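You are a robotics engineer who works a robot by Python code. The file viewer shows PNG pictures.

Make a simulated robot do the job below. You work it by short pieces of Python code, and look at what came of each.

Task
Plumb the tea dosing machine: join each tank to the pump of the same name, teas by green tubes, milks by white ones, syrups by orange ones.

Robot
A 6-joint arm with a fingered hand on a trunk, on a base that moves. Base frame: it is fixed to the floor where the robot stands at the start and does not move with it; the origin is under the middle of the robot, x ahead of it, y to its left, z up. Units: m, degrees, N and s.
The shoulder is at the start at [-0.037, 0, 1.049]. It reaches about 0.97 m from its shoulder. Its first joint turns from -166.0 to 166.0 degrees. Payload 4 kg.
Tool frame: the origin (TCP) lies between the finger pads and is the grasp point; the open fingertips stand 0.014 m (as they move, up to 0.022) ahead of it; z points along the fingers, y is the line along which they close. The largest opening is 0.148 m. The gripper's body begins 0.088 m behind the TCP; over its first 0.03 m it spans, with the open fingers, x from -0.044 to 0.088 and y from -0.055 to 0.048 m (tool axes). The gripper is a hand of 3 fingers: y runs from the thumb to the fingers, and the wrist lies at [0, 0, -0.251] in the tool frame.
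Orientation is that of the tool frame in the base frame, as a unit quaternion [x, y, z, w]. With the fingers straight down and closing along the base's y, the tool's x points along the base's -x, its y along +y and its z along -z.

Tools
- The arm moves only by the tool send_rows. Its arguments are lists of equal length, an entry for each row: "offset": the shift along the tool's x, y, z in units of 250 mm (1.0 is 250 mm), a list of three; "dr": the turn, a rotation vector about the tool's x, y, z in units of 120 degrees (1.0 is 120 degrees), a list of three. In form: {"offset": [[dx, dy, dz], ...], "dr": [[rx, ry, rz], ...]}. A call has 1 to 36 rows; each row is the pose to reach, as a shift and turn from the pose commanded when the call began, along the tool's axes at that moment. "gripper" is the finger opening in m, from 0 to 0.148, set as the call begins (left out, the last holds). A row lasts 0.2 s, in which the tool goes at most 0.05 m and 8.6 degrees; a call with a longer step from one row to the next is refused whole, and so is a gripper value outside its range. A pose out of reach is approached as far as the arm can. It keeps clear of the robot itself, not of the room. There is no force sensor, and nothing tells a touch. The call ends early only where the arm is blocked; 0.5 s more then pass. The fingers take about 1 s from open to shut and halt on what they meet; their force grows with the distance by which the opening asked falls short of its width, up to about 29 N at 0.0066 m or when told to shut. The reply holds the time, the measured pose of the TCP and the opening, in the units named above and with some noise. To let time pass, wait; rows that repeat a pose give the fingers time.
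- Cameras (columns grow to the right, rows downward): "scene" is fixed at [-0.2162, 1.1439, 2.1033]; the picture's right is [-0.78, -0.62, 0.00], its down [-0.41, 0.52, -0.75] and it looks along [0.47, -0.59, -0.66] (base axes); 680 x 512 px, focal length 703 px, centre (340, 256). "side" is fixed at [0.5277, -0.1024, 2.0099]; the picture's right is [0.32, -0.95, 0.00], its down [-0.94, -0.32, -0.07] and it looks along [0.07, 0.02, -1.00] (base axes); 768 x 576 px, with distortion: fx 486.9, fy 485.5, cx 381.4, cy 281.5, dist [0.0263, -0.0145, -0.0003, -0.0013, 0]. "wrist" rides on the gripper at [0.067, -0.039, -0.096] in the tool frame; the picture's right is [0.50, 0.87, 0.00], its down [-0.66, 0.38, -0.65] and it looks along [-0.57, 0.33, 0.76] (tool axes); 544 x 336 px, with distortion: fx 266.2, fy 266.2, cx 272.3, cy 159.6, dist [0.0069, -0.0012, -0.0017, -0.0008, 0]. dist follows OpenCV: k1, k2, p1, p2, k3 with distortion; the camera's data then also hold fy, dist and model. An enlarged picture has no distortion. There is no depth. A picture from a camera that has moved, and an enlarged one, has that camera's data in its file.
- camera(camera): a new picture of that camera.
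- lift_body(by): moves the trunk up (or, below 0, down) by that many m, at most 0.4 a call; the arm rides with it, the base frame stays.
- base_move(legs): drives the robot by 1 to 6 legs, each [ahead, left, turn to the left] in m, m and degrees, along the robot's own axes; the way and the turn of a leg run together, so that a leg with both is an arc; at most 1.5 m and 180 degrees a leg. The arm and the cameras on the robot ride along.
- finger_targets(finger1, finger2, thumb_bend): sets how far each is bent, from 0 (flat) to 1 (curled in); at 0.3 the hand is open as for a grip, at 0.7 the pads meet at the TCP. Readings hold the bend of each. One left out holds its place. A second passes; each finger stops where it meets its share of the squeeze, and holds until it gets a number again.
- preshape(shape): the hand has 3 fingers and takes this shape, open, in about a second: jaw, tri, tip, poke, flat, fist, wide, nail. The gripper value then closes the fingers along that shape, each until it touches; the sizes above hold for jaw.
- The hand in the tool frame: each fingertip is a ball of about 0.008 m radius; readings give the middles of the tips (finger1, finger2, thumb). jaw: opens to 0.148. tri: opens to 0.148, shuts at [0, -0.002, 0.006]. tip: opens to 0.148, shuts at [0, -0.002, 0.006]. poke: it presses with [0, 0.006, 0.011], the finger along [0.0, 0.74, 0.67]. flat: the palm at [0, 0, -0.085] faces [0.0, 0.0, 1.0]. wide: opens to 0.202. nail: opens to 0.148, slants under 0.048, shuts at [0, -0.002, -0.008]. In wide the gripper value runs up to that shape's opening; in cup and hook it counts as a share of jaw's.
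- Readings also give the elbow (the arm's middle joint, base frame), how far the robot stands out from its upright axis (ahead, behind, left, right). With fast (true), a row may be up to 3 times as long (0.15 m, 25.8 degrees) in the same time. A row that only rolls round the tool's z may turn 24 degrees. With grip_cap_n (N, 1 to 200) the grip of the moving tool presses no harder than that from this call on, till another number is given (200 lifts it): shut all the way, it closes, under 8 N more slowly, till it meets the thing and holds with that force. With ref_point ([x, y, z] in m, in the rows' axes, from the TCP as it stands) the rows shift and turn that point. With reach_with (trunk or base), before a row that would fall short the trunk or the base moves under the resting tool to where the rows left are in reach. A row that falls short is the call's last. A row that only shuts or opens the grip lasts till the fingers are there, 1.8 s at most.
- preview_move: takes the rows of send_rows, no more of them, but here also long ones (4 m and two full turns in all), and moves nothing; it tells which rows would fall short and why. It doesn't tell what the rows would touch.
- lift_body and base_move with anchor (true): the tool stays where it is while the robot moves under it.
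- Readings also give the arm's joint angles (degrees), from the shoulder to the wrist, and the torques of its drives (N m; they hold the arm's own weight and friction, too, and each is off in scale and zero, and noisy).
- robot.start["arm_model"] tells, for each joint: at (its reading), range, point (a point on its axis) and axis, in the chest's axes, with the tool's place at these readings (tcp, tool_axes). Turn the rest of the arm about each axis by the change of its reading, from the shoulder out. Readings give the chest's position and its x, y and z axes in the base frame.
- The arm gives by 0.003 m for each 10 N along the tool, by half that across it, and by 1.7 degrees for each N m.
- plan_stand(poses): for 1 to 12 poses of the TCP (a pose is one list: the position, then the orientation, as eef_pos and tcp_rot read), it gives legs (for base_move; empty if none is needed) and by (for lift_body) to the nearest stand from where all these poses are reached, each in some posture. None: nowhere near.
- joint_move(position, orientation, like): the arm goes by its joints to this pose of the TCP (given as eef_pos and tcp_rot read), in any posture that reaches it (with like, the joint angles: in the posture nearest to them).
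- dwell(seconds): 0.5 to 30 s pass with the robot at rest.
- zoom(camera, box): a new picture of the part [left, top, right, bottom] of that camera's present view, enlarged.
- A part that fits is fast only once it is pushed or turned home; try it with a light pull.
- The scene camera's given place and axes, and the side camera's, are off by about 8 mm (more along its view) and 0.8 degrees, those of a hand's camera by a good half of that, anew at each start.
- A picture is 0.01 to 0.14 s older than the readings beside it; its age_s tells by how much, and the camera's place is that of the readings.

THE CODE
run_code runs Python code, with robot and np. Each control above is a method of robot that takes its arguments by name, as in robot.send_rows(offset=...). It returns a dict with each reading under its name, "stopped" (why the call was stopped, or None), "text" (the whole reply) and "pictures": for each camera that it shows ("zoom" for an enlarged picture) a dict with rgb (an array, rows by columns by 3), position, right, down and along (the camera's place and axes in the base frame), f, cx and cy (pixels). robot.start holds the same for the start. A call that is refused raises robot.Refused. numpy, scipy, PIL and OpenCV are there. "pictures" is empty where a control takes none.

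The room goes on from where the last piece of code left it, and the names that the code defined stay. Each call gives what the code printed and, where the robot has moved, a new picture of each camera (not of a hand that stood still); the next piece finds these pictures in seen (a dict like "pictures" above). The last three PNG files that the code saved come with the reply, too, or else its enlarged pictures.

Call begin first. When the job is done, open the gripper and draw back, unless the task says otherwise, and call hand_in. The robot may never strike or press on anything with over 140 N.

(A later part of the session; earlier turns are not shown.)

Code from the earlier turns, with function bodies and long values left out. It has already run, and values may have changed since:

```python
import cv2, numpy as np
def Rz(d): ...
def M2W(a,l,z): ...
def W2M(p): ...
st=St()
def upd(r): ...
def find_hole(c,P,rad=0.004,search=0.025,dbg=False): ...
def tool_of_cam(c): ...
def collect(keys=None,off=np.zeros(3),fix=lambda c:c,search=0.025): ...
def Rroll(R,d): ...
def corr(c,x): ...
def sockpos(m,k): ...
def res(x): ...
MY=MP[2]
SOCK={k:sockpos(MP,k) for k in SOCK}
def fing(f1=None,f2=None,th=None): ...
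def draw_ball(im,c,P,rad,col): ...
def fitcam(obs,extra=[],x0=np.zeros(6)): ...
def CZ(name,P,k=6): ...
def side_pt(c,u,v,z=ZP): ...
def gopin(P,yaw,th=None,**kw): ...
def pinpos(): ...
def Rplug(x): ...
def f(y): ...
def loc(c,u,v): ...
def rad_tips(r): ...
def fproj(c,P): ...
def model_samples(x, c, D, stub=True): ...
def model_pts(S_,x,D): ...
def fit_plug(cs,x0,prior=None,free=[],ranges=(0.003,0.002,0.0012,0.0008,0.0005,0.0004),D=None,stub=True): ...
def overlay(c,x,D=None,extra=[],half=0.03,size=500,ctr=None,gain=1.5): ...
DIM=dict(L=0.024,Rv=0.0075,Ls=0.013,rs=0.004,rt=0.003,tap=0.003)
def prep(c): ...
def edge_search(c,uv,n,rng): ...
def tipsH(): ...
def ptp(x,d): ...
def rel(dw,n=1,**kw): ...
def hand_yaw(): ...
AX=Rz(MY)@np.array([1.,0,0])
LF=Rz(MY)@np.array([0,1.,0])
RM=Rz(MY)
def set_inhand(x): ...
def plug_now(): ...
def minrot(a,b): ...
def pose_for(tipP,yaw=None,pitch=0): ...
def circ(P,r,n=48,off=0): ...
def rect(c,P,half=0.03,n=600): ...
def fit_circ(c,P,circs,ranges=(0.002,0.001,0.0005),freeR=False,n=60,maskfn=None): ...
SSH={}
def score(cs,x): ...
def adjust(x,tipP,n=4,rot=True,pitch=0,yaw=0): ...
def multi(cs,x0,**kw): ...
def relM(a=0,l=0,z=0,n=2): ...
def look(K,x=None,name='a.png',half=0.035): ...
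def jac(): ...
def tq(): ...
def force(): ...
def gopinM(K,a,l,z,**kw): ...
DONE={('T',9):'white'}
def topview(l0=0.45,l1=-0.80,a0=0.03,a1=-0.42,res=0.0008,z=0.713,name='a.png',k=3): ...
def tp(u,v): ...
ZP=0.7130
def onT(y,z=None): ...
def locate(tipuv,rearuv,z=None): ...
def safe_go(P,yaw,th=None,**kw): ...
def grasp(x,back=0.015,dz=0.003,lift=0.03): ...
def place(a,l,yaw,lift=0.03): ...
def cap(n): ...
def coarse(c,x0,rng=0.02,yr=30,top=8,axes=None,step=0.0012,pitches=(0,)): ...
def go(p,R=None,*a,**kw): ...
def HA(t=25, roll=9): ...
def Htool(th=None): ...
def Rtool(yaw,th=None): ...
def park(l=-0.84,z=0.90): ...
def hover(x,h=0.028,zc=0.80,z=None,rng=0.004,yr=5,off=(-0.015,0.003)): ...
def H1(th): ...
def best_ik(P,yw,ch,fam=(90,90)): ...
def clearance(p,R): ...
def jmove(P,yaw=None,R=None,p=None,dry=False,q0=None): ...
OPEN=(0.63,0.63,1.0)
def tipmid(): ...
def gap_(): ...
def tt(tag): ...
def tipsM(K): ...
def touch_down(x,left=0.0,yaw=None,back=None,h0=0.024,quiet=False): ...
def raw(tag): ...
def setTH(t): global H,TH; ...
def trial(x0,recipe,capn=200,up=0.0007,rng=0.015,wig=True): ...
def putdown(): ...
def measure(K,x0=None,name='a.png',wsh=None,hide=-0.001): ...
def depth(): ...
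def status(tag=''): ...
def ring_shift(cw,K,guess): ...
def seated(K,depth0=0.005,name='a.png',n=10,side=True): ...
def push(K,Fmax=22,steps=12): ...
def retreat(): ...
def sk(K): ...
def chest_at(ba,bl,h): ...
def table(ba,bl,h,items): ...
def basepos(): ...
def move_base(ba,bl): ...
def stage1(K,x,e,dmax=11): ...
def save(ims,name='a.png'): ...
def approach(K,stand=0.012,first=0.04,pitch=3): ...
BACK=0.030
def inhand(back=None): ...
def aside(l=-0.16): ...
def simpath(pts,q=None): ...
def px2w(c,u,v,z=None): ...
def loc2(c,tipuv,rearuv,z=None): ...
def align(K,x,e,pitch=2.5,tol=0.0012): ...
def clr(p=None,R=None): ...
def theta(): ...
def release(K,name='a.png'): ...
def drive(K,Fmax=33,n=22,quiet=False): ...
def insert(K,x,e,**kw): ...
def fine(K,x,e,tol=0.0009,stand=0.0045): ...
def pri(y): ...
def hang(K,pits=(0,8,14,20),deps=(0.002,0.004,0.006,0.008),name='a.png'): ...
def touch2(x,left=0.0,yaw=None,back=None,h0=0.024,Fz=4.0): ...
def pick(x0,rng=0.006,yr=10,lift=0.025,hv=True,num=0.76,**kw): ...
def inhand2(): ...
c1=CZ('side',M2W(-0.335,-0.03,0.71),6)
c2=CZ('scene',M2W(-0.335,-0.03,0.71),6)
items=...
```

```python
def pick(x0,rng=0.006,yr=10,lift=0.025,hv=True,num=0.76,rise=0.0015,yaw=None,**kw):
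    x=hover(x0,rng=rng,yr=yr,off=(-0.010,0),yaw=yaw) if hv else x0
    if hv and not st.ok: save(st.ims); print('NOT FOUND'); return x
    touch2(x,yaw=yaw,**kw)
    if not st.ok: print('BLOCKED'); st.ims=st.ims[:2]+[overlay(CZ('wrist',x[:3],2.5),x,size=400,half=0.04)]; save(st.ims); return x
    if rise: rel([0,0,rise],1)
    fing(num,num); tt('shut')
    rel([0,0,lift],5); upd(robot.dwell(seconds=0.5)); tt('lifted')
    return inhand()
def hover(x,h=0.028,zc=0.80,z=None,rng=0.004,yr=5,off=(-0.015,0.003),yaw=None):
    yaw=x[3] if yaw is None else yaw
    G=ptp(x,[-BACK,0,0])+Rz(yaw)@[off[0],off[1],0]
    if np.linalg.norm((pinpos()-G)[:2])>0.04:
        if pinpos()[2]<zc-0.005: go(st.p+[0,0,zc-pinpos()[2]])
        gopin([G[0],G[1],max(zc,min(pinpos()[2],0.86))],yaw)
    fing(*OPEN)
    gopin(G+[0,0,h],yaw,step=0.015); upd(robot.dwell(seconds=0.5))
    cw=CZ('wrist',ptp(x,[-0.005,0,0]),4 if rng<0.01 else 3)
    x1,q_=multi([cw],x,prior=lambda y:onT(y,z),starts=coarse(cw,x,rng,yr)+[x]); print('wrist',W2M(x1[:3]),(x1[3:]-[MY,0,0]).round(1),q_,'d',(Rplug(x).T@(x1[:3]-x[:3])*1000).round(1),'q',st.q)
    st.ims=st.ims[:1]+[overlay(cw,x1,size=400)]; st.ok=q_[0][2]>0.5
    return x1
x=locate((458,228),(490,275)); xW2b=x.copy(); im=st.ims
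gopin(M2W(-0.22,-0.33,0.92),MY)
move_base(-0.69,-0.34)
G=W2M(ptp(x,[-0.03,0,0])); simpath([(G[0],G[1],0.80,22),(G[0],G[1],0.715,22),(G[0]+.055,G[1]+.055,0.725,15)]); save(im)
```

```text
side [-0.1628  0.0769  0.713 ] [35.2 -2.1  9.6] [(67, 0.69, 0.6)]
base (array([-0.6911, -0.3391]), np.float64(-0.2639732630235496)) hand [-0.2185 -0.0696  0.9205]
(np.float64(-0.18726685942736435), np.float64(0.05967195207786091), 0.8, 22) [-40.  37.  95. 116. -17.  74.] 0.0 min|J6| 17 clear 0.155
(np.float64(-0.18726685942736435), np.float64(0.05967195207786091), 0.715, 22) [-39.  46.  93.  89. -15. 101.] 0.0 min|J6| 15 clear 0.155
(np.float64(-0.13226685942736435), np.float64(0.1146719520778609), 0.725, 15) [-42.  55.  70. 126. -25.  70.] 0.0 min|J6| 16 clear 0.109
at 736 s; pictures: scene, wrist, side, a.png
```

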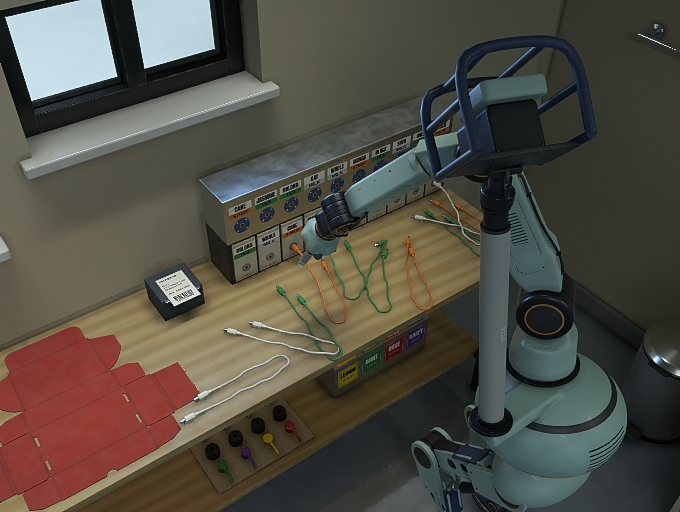

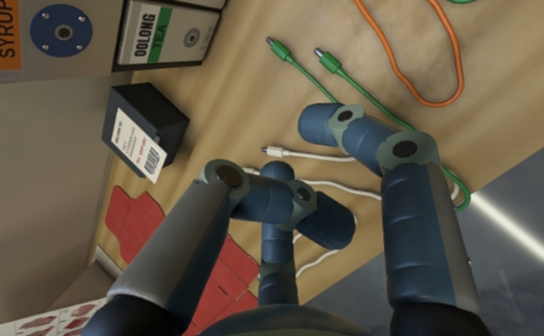

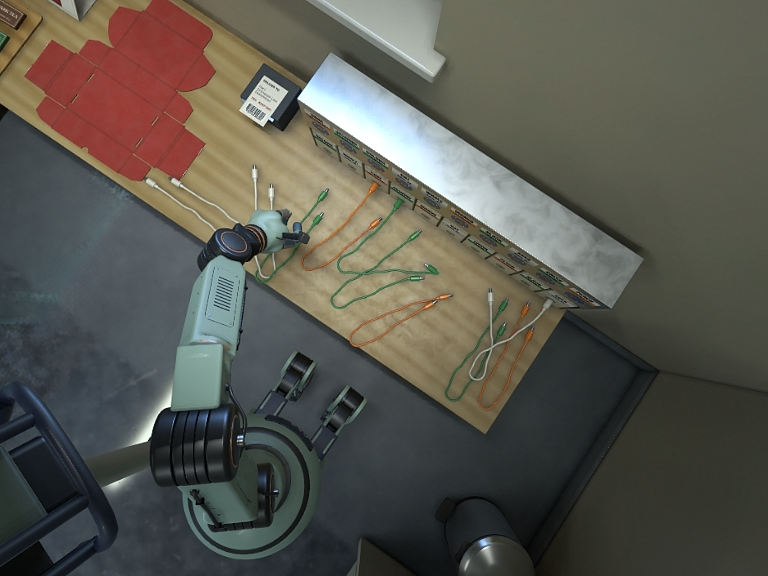

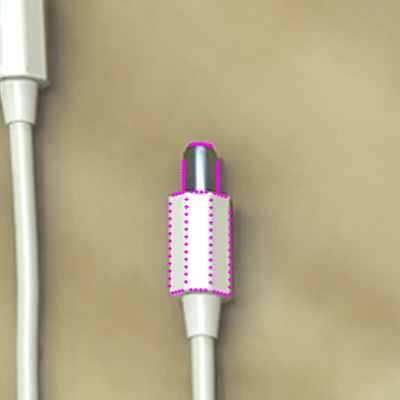

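```python
x=pick(xW2b,yaw=MY+25,lift=0.02,rng=0.008)
if st.ok:
    gopin(M2W(-0.135,0.125,0.735),MY+12,step=0.012); upd(robot.dwell(seconds=0.5)); im=st.ims
    x=inhand2(); save(im+st.ims[:1])
```

```text
wrist [-0.1639  0.0765  0.713 ] [37.2 -1.7  6. ] [(65, 0.75, 0.64)] d [-1.2  0.2 -0.1] q [-39.1  41.8  96.3  93.9 -13.   93.9]
  down 5 [-0.2  1.3  0.5] [  2.5 -12.9   1.6   0.3  12.5   1.2] [ 1.9  1.2 -5.2] from [ -0.1 -13.6  -0.3   0.1  14.5  -0.1]
shut [ 2.2 -8.   5.6  3.9 10.4  4.9] gap 18.5 [0.7, 0.7, 1.0]
lifted [ 1.9 -8.3  3.1  3.9 10.4  4.9] gap 18.9 [0.7, 0.7, 1.0]
in hand: yaw -2.4 pitch -3.3 roll 14.5 tips in plug [-29.8   1.   -0.5] gap 18.9 [(63, 0.94, 0.69)]
in hand: yaw -1.3 pitch -2.9 roll -30.1 tips in plug [-30.1   0.7  -1. ] gap 17.6 [(63, 0.98, 0.69)]
2 cams: yaw -2.2 pitch -2.2 tips in plug [-30.9  -0.8   1. ] [(70, 0.91, 0.67), (58, 0.28, 0.36)]
at 756 s; pictures: scene, wrist, side, a.png
```

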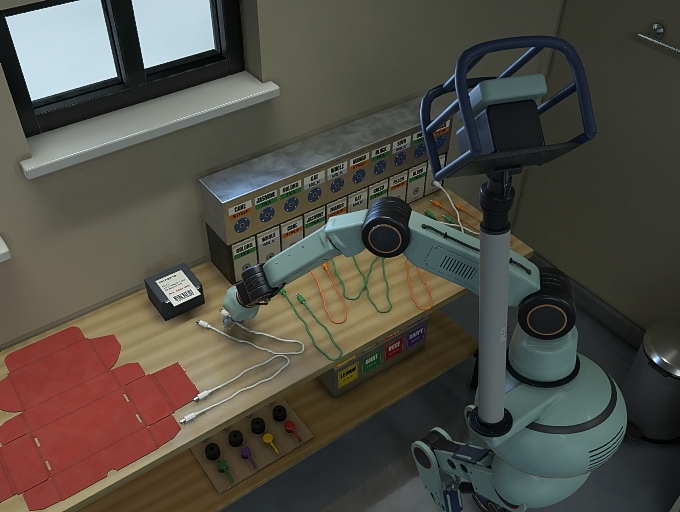

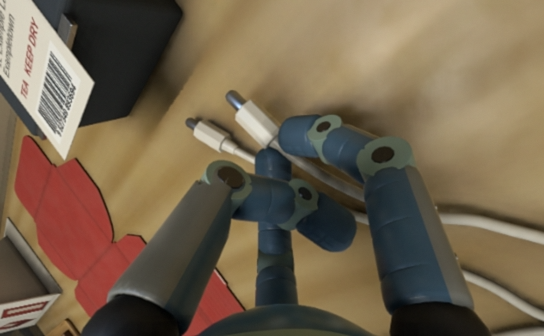

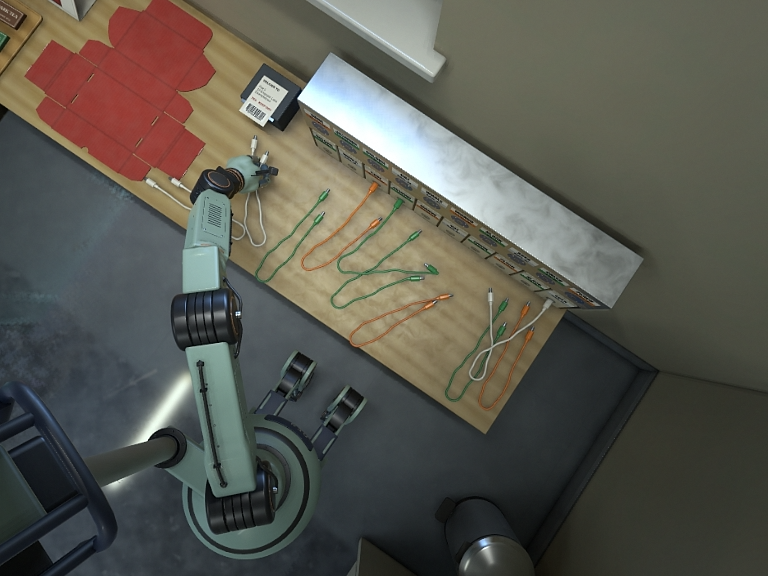

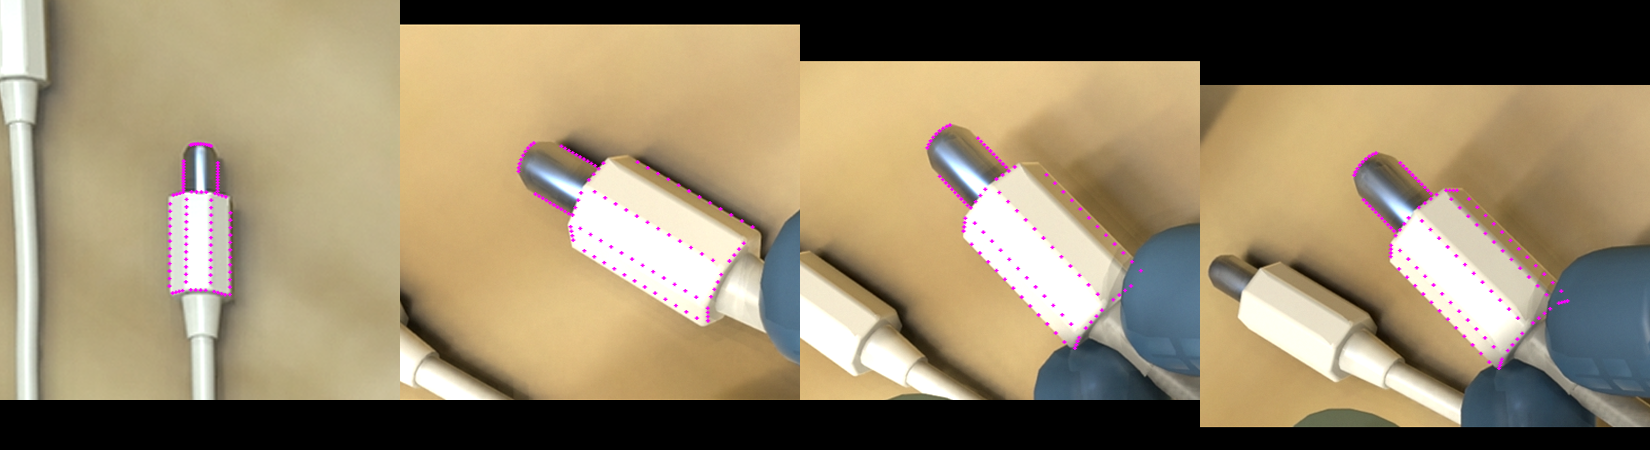

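```python
def laydown(a,l,yaw=0,up=0.05):
    gopin(M2W(a,l,0.726),MY+yaw,step=0.012); rel([0,0,ZP+0.001-pinpos()[2]],3)
    fing(0.67,0.67,1.0); fing(*OPEN); rel([0,0,up],4)
laydown(-0.135,0.095,8)
gopin(M2W(-0.15,0.10,0.82),MY)
def locM(tip,rear,z=None):
    z_=ZP if z is None else z; t=M2W(tip[0]/1000,tip[1]/1000,z_); r_=M2W(rear[0]/1000,rear[1]/1000,z_); ax=(t-r_)/np.linalg.norm(t-r_)
    x0=np.r_[t-0.013*ax,np.degrees(np.arctan2(ax[1],ax[0])),0,0]; cs=CZ('side',x0[:3])
    x,q_=multi([cs],x0,prior=lambda y:onT(y,z),starts=coarse(cs,x0,0.008,10)+[x0]); print('side',W2M(x[:3]),(x[3:]-[MY,0,0]).round(1),q_); st.ims=[overlay(cs,x,size=400,half=0.05,gain=1.1)]
    return x
x=locM((-76,-50),(-120,-49))
x=pick(x,lift=0.03)
```

```text
side [-0.0889 -0.0541  0.713 ] [ -5.   -0.4 -17.9] [(71, 0.59, 0.61)]
wrist [-0.0898 -0.0508  0.7136] [ -5.   -0.2 -41.2] [(69, 0.97, 0.8)] d [-1.2  2.8  1.5] q [-32.7  43.6  90.9 106.1 -25.8 101.7]
  down 5 [0.3 0.2 0.6] [  5.9 -17.5   1.4   0.7  12.8   2. ] [ 1.7  0.3 -4.9] from [  0.4 -14.6  -0.6   0.3  12.6  -0.1]
shut [ 2.5 -9.7  5.9  3.8  6.7  6.4] gap 16.5 [0.7, 0.71, 1.0]
lifted [  3.7 -10.2   4.6   3.8   6.7   6.4] gap 17.0 [0.7, 0.71, 1.0]
in hand: yaw -0.0 pitch 0.6 roll 18.6 tips in plug [-30.8  -0.7   1.5] gap 17.0 [(63, 0.95, 0.79)]
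at 779 s; pictures: scene, wrist, side, a.png
```

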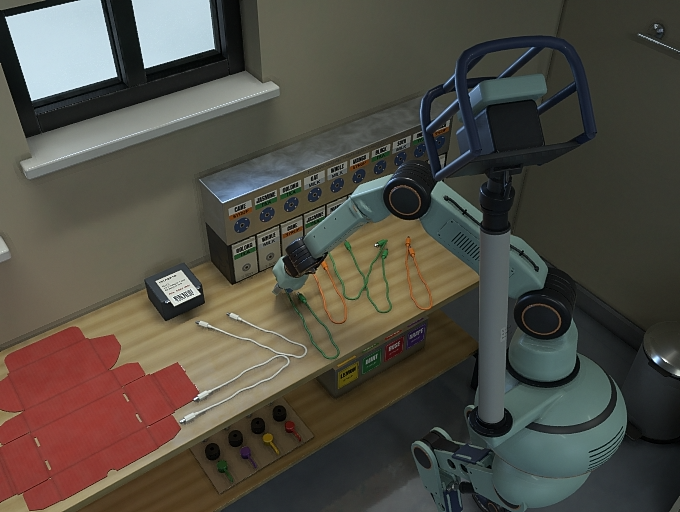

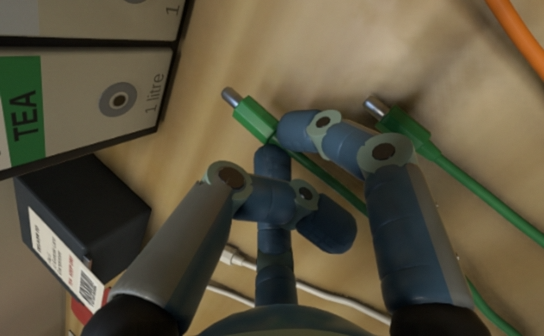

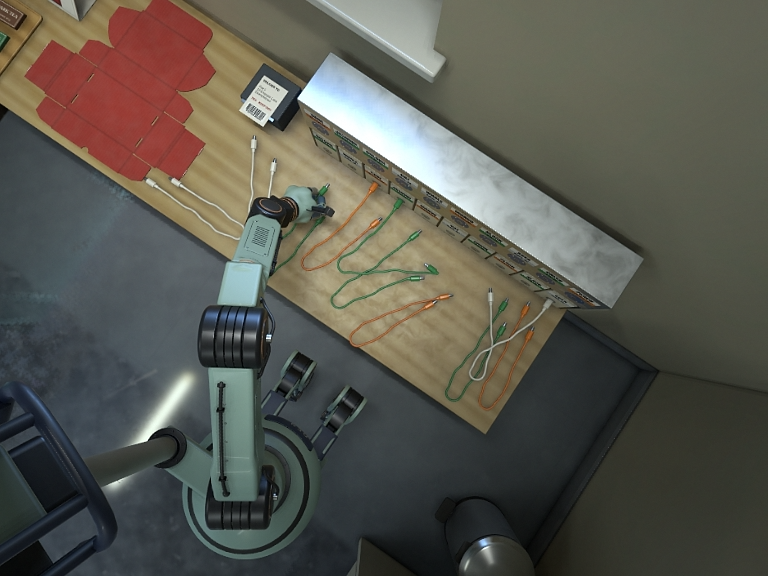

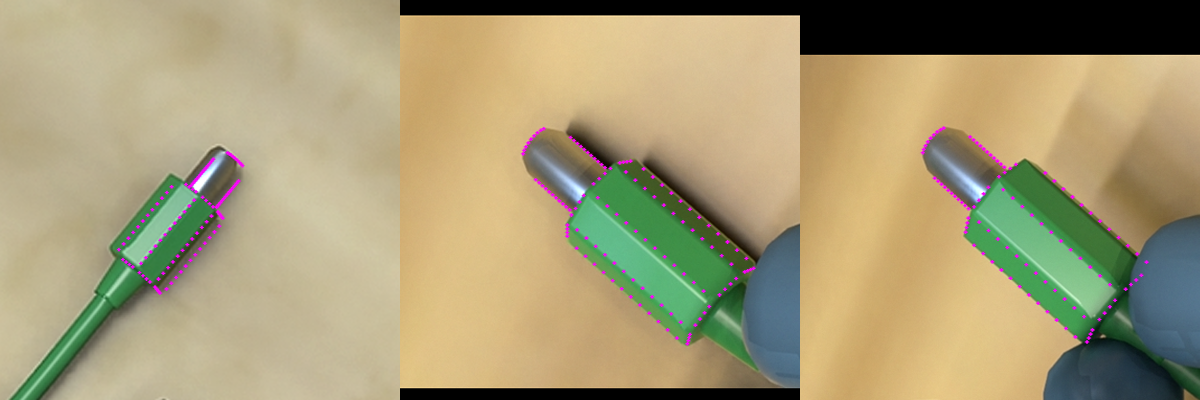

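```python
def tm(K): t=tipsM(K); return (t[:3]+t[3:])/2
def pushto(K,Fstop,ref=None,n=16,astop=-29.6):
    log=[]; why='steps'
    for i in range(n):
        F=force(); t=tm(K); c=np.zeros(3) if ref is None else np.clip((ref-t)*0.35,-.6,.6)
        relM(2.5 if F[0]<20 else 2.0,c[1],c[2],n=2); t=tm(K); F=force()
        log.append('a%.1f l%.1f z%.1f g%.1f F%s'%(*t,gap_(),F))
        if st.r.get('stopped'): why='stopped'; break
        if gap_()>23 or gap_()<13.5: why='gap'; break
        if t[0]>astop: why='there'; break
        if F[0]>Fstop: why='force'; break
        if clr().min()<5: why='near'; break
    print(' | '.join(log),why); st.why=why; return why
def insert(K,x,e):
    xx=x.copy(); xx[:3]-=st.wsh; set_inhand(xx); st.t0=tq()
    o=Rplug([0,0,0,x[3],x[4],0]).T@(tipmid()-xx[:3])*1000; print('tips in plug',o.round(1))
    relM(max(0,-e[0]*1000-2.0),-e[1]*800,-e[2]*800)
    pushto(K,5.5,astop=o[0]-7.5); return finish(K)
def finish(K,stages=(13,21,33)):
    for Fs in stages:
        x,C=hang(K,pits=(-7,0,7),deps=(0.002,0.005,0.008,0.011)); g=(SOCK[K]-x[:3])@AX*1000
        if st.qh<0.6: print('UNSURE'); st.ok=False; return x,g
        if g<1.2: break
        if g>10.5: print('NOT IN'); st.ok=False; return x,g
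        c=np.clip(-0.8*C,-3,3); ref=tm(K)+[0,c[1],c[2]]
        if np.hypot(c[1],c[2])>0.8: relM(0,c[1],c[2])
        w=pushto(K,Fs,ref)
        if w!='force': break
    x,C=hang(K,pits=(-5,3),deps=(0.005,0.008,0.011,0.013)); g=(SOCK[K]-x[:3])@AX*1000; st.ok=g<1.5 and st.qh>0.6
    return x,g
def hang(K,pits=(0,8,14,20),deps=(0.002,0.004,0.006,0.008),name='a.png'):
    cw=CZ('wrist',SOCK[K]-0.016*AX,3.3); w,qc=ring_shift(cw,K,st.wsh)
    if qc>0.45 and np.linalg.norm(w-st.wsh)<0.004: st.wsh=w
    cw['position']=cw['position']+st.wsh; m=tipmid()+st.wsh
    def pri(y):
        a=Rplug(y)[:,0]; t=((SOCK[K]+0.001*AX-y[:3])@AX)/(a@AX); d=y[:3]+t*a-SOCK[K]; r=[d@LF/0.0004,d[2]/0.0004,(y[3]-MY)/6]
        if gap_()<24: r.append((Rplug([0,0,0,y[3],y[4],0]).T@(m-y[:3]))[1]/0.0015)
        return r
    best=None
    for dep in deps:
        for pit in pits:
            for ro in (-15,0,15):
                x=np.r_[0,0,0,MY,pit,ro]; x[:3]=SOCK[K]-Rplug(x)[:,0]*(DIM['Ls']-dep)
                x,D,q_=fit_plug([cw],x,prior=pri,ranges=(0.0014,0.0007,0.0004),stub=False); sc=sum(a*b*b for a,b in q_)
                if best is None or sc>best[0]: best=(sc,x,q_)
    _,x,q_=best; C=RM.T@(ptp(x,[-0.030,0,0])-SOCK[K])*1000; st.qh=q_[0][1]
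    print('hang gap',round((SOCK[K]-x[:3])@AX*1000,1),(x[3:]-[MY,0,0]).round(1),q_,'cone',C.round(1),'tips',tm(K).round(1),'ring',round(qc,2))
    cs=CZ('side',SOCK[K]-0.016*AX); cs['position']=cs['position']+SSH[K]
    st.ims=[overlay(c,x,size=480,half=0.033) for c in (cw,cs)]; save(st.ims,name); return x,C
def toSocket(K):
    x,e=approach(K,pitch=0)
    if st.qm[0][2]<0.42: st.ok=False; print('POOR'); return x,e
    adjust(x,SOCK[K]-0.0055*AX,rot=(abs(x[3]-MY)>2.5 or abs(x[4])>3.5),pitch=np.clip(x[4],-2,2),yaw=np.clip(x[3]-MY,-1.5,1.5)); x,e=measure(K)
    x,e=fine(K,x,e,stand=0.005); print(st.q,theta(),round(hand_yaw()-MY,1),st.ok); return x,e
K=('T',0)
gopin(M2W(-0.10,-0.02,0.757),MY,step=0.012)
x,e=toSocket(K)
```

```text
at socket [  3.7 -10.2   4.6   3.8   6.7   6.4] gap 17.0 [0.7, 0.71, 1.0]
[-32.2  52.2  68.5 132.8 -29.2  67.9]
tip-socket mm [-10.23  -1.38  -0.4 ] yaw -0.8 pitch 0.9 roll 19.8 [(65, 0.97, 0.73), (45, 0.8, 0.7)] hole True 0.77 wsh [ 1.5 -1.2  0.2] wrist only [-11.6  -2.9   1.9] [ 0.2 -1.1] 0.77
tip-socket mm [-5.17 -0.29 -0.92] yaw -0.7 pitch 0.1 roll 20.6 [(65, 0.98, 0.75), (40, 0.6, 0.5)] hole True 0.97 wsh [ 1.3 -1.3 -0.1] wrist only [-5.9 -1.1  0.4] [ 0.  -1.1] 0.77
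tip-socket mm [-5.26  0.17 -0.1 ] yaw -0.7 pitch -0.7 roll 44.0 [(66, 0.73, 0.48), (40, 0.93, 0.76)] hole True 0.82 wsh [ 2.3 -1.1  0.6] wrist only [-5.  -0.2  0.6] [-0.7  0.1] 0.76
[-32.1  52.9  66.8 134.2 -29.8  66.2] 57.8 0.2 True
at 786 s; pictures: scene, wrist, side, a.png
```

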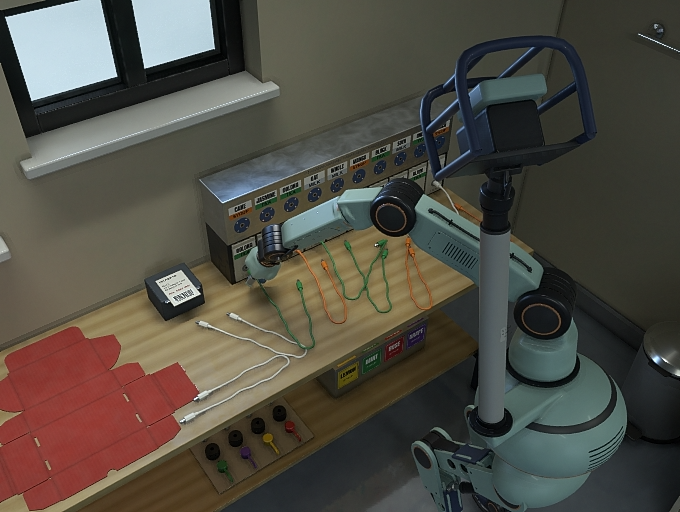

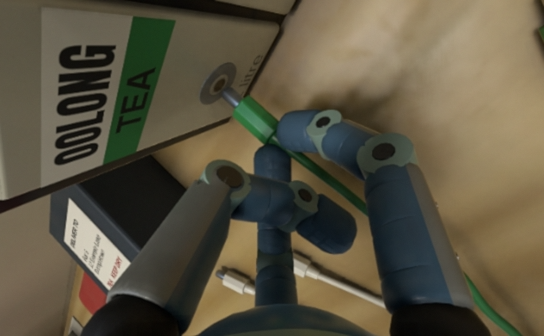

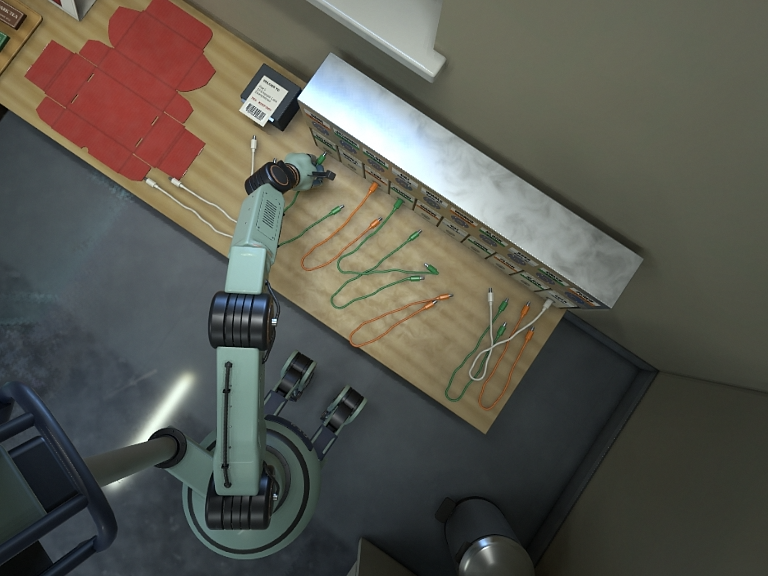

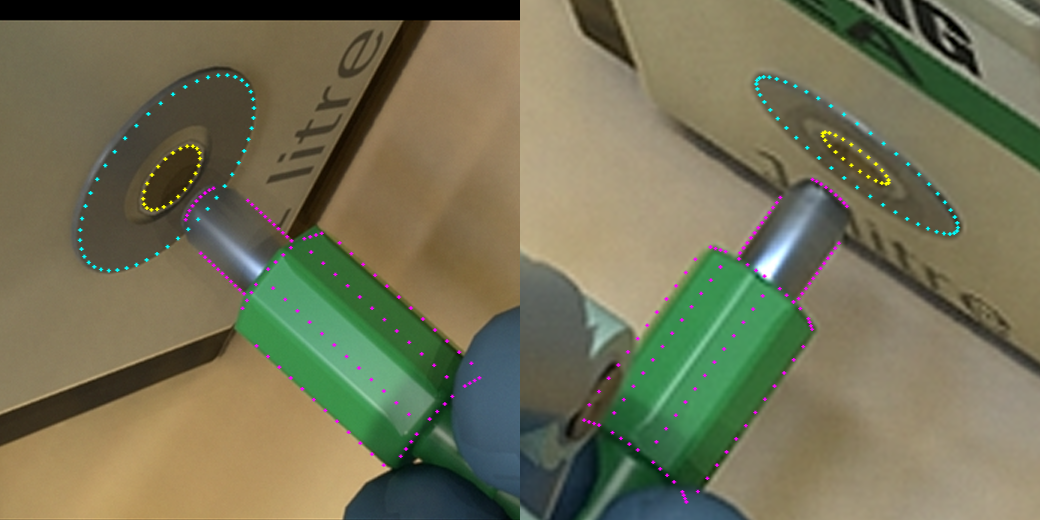

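```python
x,g=insert(K,x,e); print(g,st.ok)
```

```text
tips in plug [-30.9  -0.3   2.9]
a-44.5 l-1.5 z3.0 g17.0 F[ 0.7  0.1 -0.3] | a-41.1 l-0.7 z3.1 g17.0 F[ 1.5  0.1 -0. ] | a-40.2 l0.0 z3.3 g15.9 F[2.3 0.1 0.3] | a-38.2 l0.1 z1.4 g15.9 F[4.5 0.  0.2] there
hang gap 8.4 [ -1.3   2.6 -24.1] [(34, 1.0)] cone [-38.4   1.   -2. ] tips [-38.   -0.5   1.1] ring 0.78
a-37.0 l-0.5 z3.8 g16.8 F[ 4.  -0.1  0.2] | a-35.5 l-0.5 z3.5 g16.2 F[ 7.1  0.2 -0.4] | a-35.0 l-1.6 z2.6 g17.6 F[ 7.4 -0.2  0.4] | a-33.8 l-1.2 z3.2 g17.5 F[ 9.6 -0.1 -0.5] | a-33.4 l-2.5 z1.1 g16.6 F[13.2  0.1 -1.1] force
hang gap 4.7 [ 0.3  4.7 19.4] [(33, 0.97)] cone [-34.6  -0.   -3.2] tips [-33.2  -1.7   1.6] ring 0.83
a-30.9 l-0.3 z4.4 g17.7 F[11.9 -0.1  1. ] | a-27.9 l0.2 z4.4 g17.7 F[11.7 -0.7  0.3] there
hang gap 0.3 [  2.    0.1 -20.8] [(34, 1.0)] cone [-30.3  -1.3   0.4] tips [-28.8   0.3   4.2] ring 0.65
0.2850781328863481 True
at 796 s; pictures: scene, wrist, side, a.png
```

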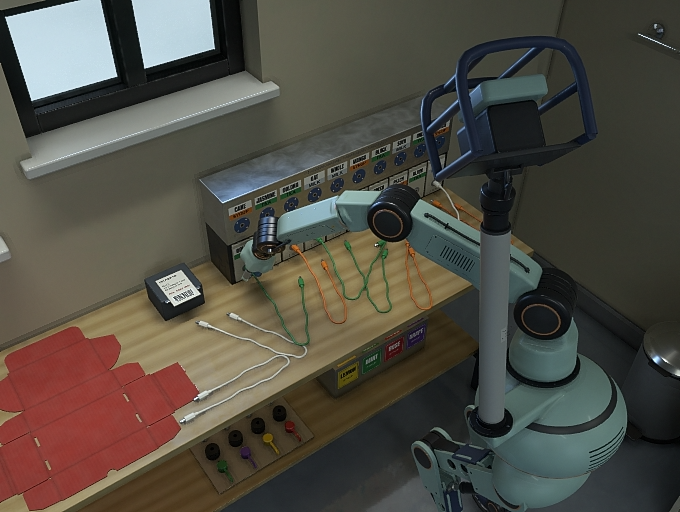

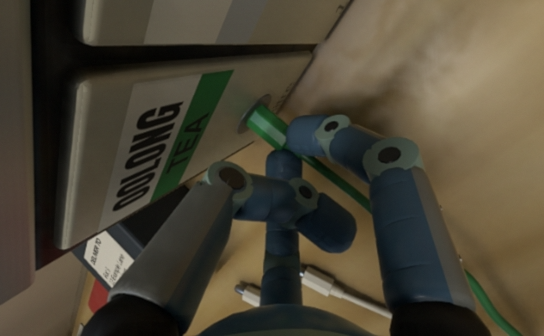

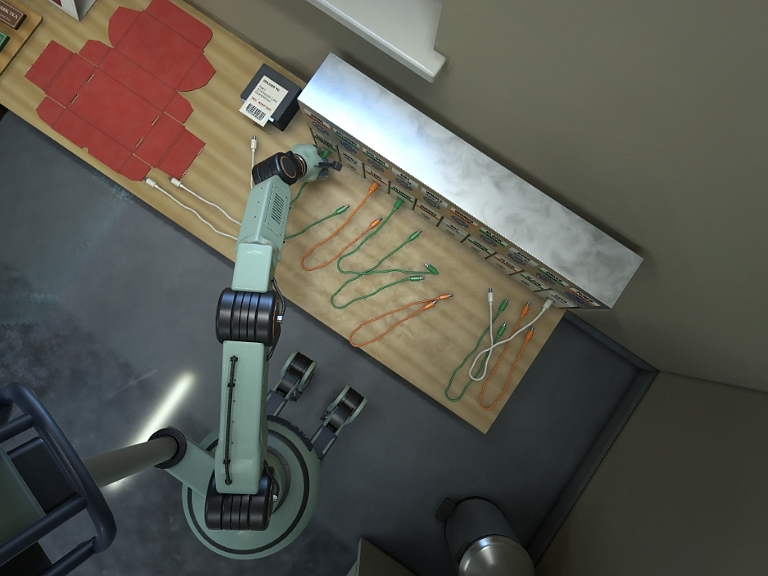

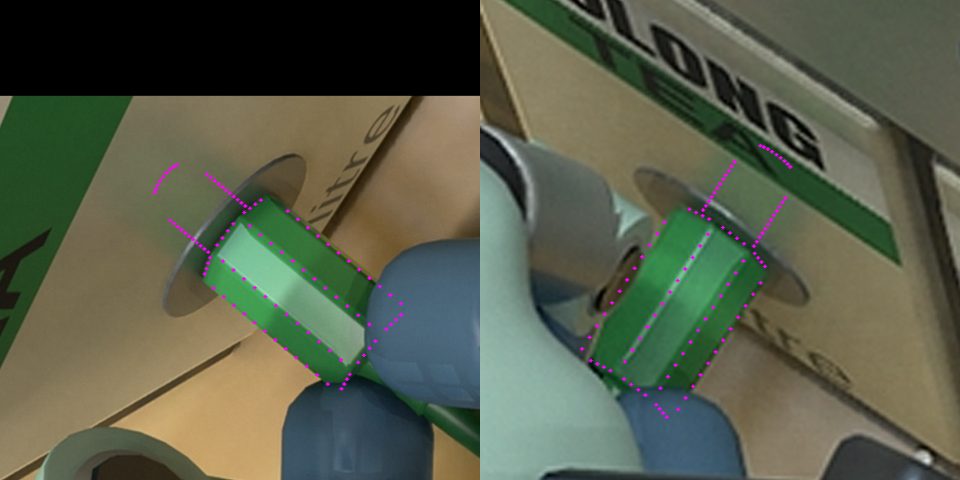

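```python
def finalize(K):
    for i in range(3):
        if force()[0]>15.5 or gap_()>21 or clr().min()<6: break
        relM(2,0,0)
    status('pressed'); xs,gap=release(K); DONE[K]=round(gap*1000,1); retreat(); return gap
finalize(K)
gopin(M2W(-0.16,-0.02,0.90),MY); gopin(M2W(-0.20,-0.22,0.92),MY-20); topview(0.35,-0.30,0.03,-0.42,res=0.0006,name='b.png');
```

```text
pressed tips [-28.1 -10.8   3.6 -30.5   7.3   3.7] gap 18.2 F [17.8  0.5 -1.9]
pull tips [-31.2  -9.5   6.9 -30.7   7.2   5.6] gap 16.8 F [-3.6 -0.9  1.8]
('T', 0) gap mm 0.1 yaw 0.3 pitch 3.0 roll 7.7 [(40, 0.57), (36, 1.0)] ring 0.48 [ 1.9 -2.   0.1]
at 808 s; pictures: scene, wrist, side, a.png, b.png
```

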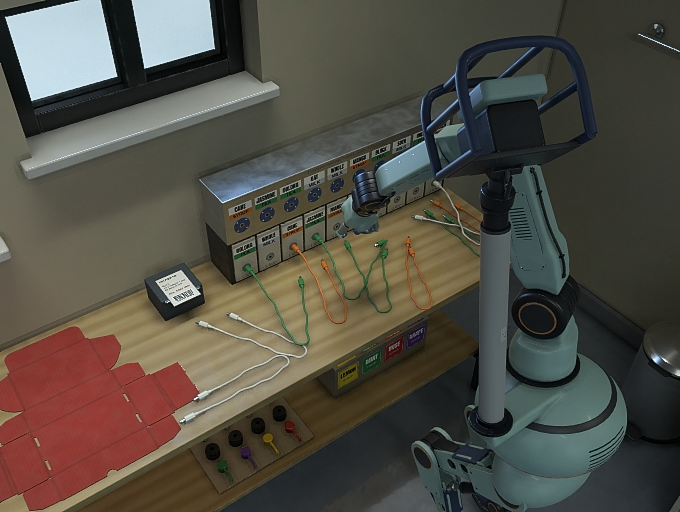

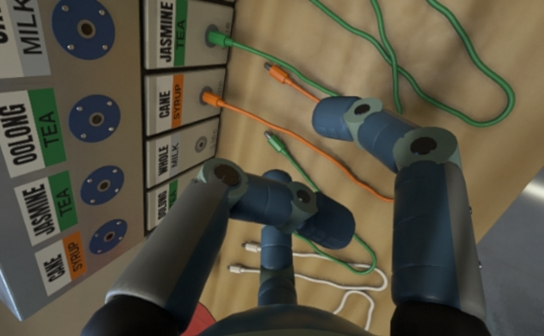

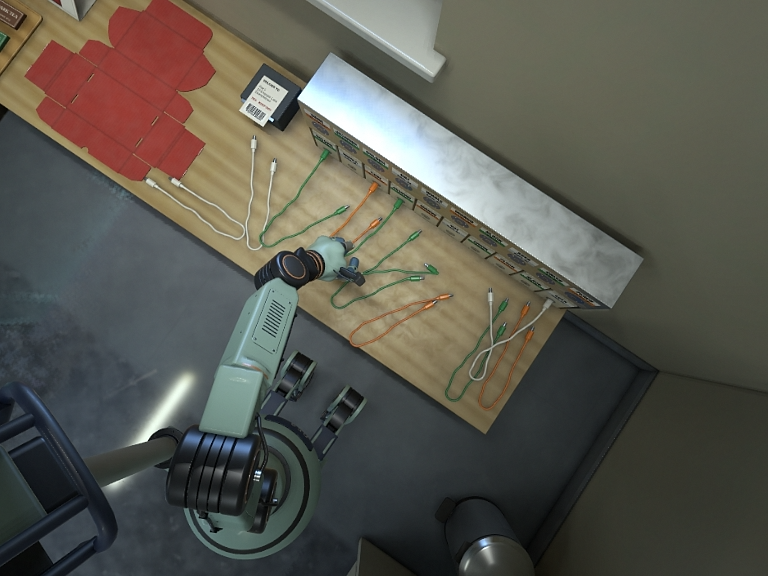

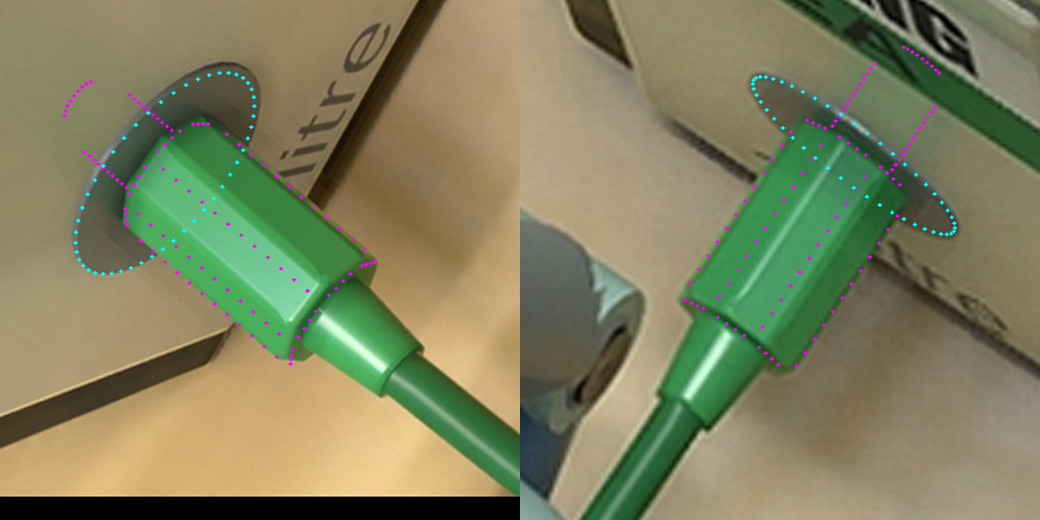

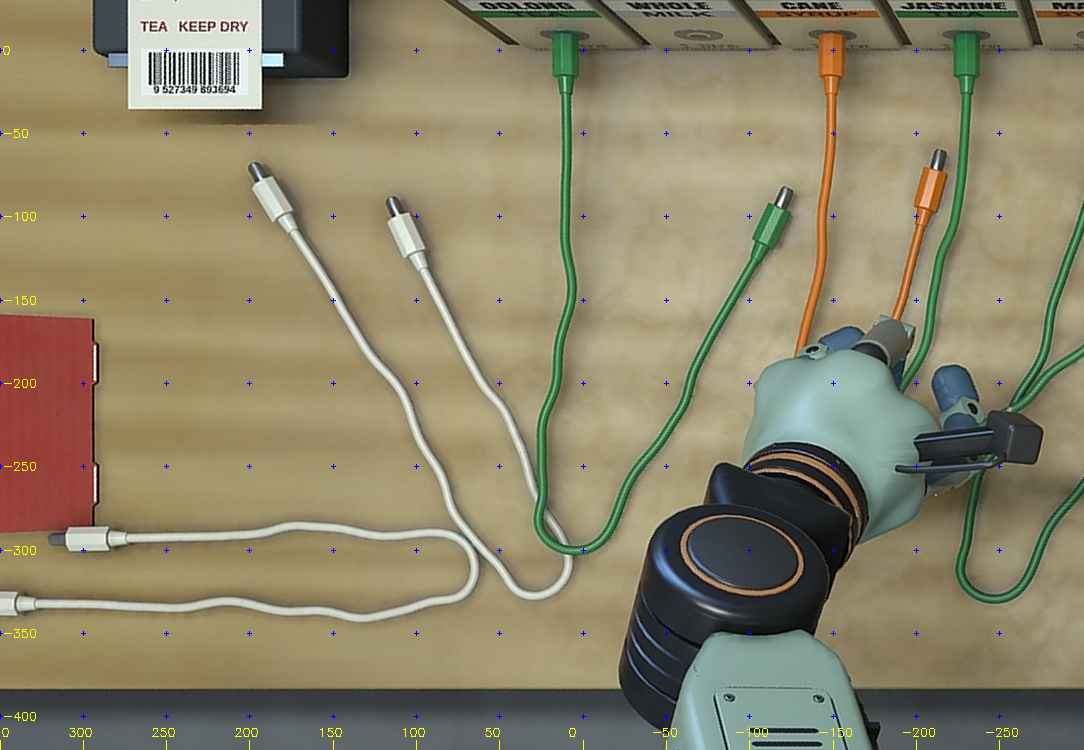

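```python
x=locate((391,198),(422,265))
gopin(M2W(-0.18,0.0,0.88),MY+5)
x=pick(x,lift=0.03)
if st.ok:
    gopin(M2W(-0.15,0.125,0.85),MY+15,step=0.015); gopin(M2W(-0.18,0.12,0.98),MY+10,step=0.015); upd(robot.dwell(seconds=0.5)); tt('high')
    c2=CZ('scene',M2W(-0.22,0.08,0.80),3); save(c2['rgb'],'b.png')
```

```text
side [-0.1006  0.1105  0.713 ] [24.3 -0.8  2. ] [(67, 0.7, 0.65)]
wrist [-0.1017  0.1096  0.713 ] [26.1 -0.9 -4.4] [(67, 0.82, 0.69)] d [-1.4 -0.3 -0.1] q [-38.6  49.4  78.2 130.  -17.   56.4]
  down 5 [-1.4  0.7  0.8] [ -0.7 -14.    1.1   1.   13.4   1.1] [ 1.1  1.1 -5.4] from [  0.5 -12.6  -0.    0.3  12.8   0.6]
shut [  4.9 -12.2   5.8   5.    4.8   9.9] gap 17.5 [0.7, 0.73, 1.0]
lifted [  4.9 -12.2   5.8   5.    4.8   9.9] gap 17.5 [0.7, 0.73, 1.0]
in hand: yaw -3.7 pitch 3.0 roll -3.4 tips in plug [-34.8  -2.6   4.9] gap 17.5 [(66, 1.0, 0.81)]
high [  4.9 -12.2   5.8   4.7   3.8   9.1] gap 16.3 [0.7, 0.73, 1.0]
at 831 s; pictures: scene, wrist, side, a.png, b.png
```

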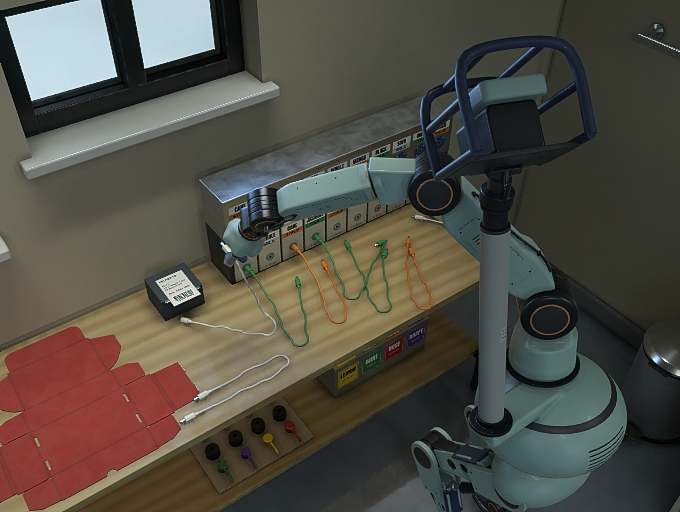

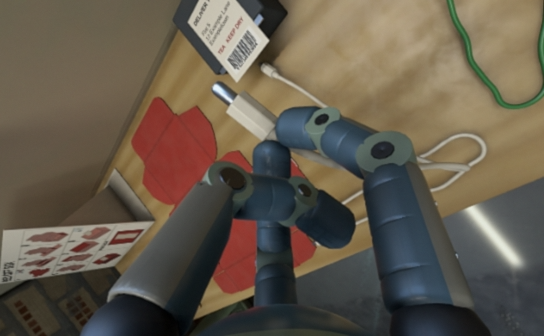

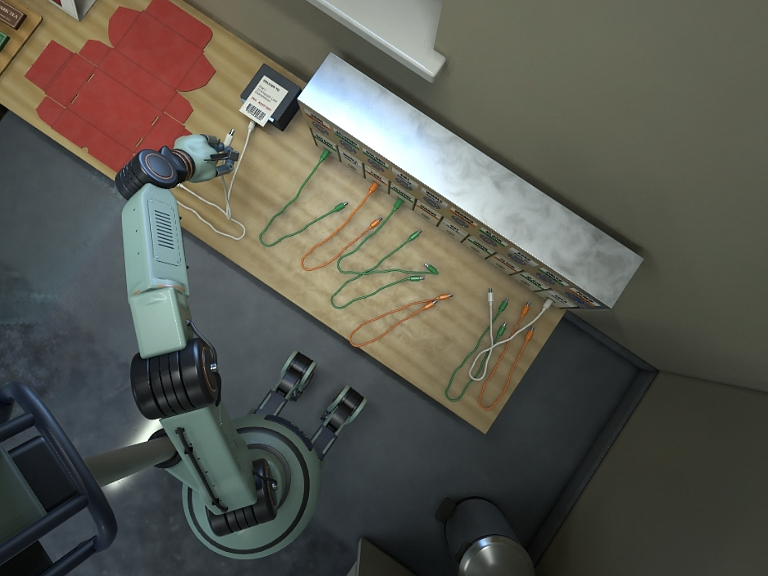

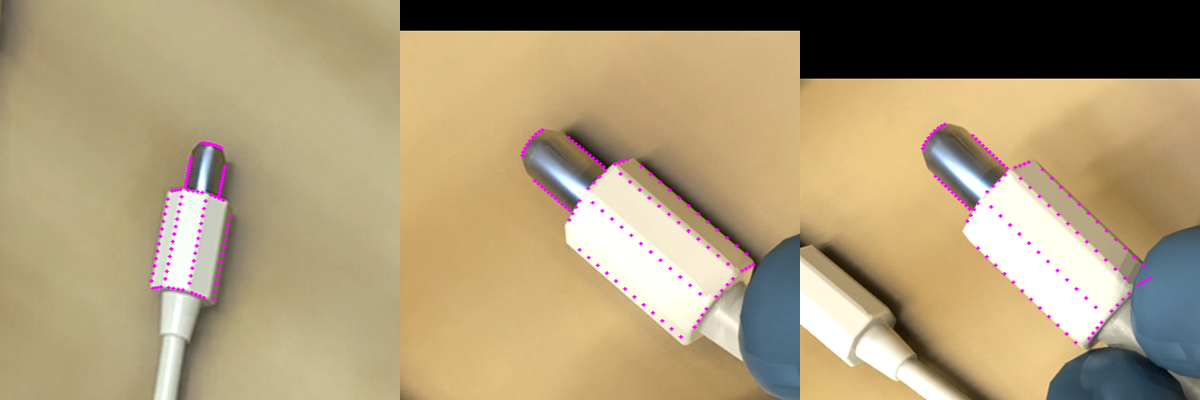

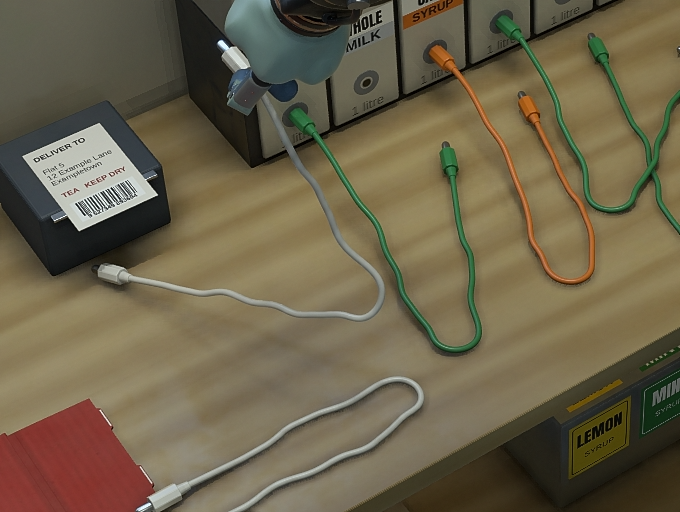

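```python
gopin(M2W(-0.17,-0.06,0.93),MY,step=0.015); gopin(M2W(-0.10,-0.07,0.77),MY,step=0.015); upd(robot.dwell(seconds=0.5)); tt('there')
x=inhand2()
c2=CZ('scene',M2W(-0.18,0.03,0.73),3); save(c2['rgb'],'b.png')
```

```text
there [  5.  -11.9   5.5   4.7   3.8   9.1] gap 16.1 [0.7, 0.73, 1.0]
in hand: yaw -3.9 pitch 7.1 roll -4.4 tips in plug [-31.7  -2.4   2.3] gap 16.1 [(75, 1.0, 0.79)]
2 cams: yaw -3.8 pitch 6.4 tips in plug [-30.9  -1.   -0.2] [(75, 0.83, 0.74), (75, 0.56, 0.44)]
at 838 s; pictures: scene, wrist, side, a.png, b.png
```

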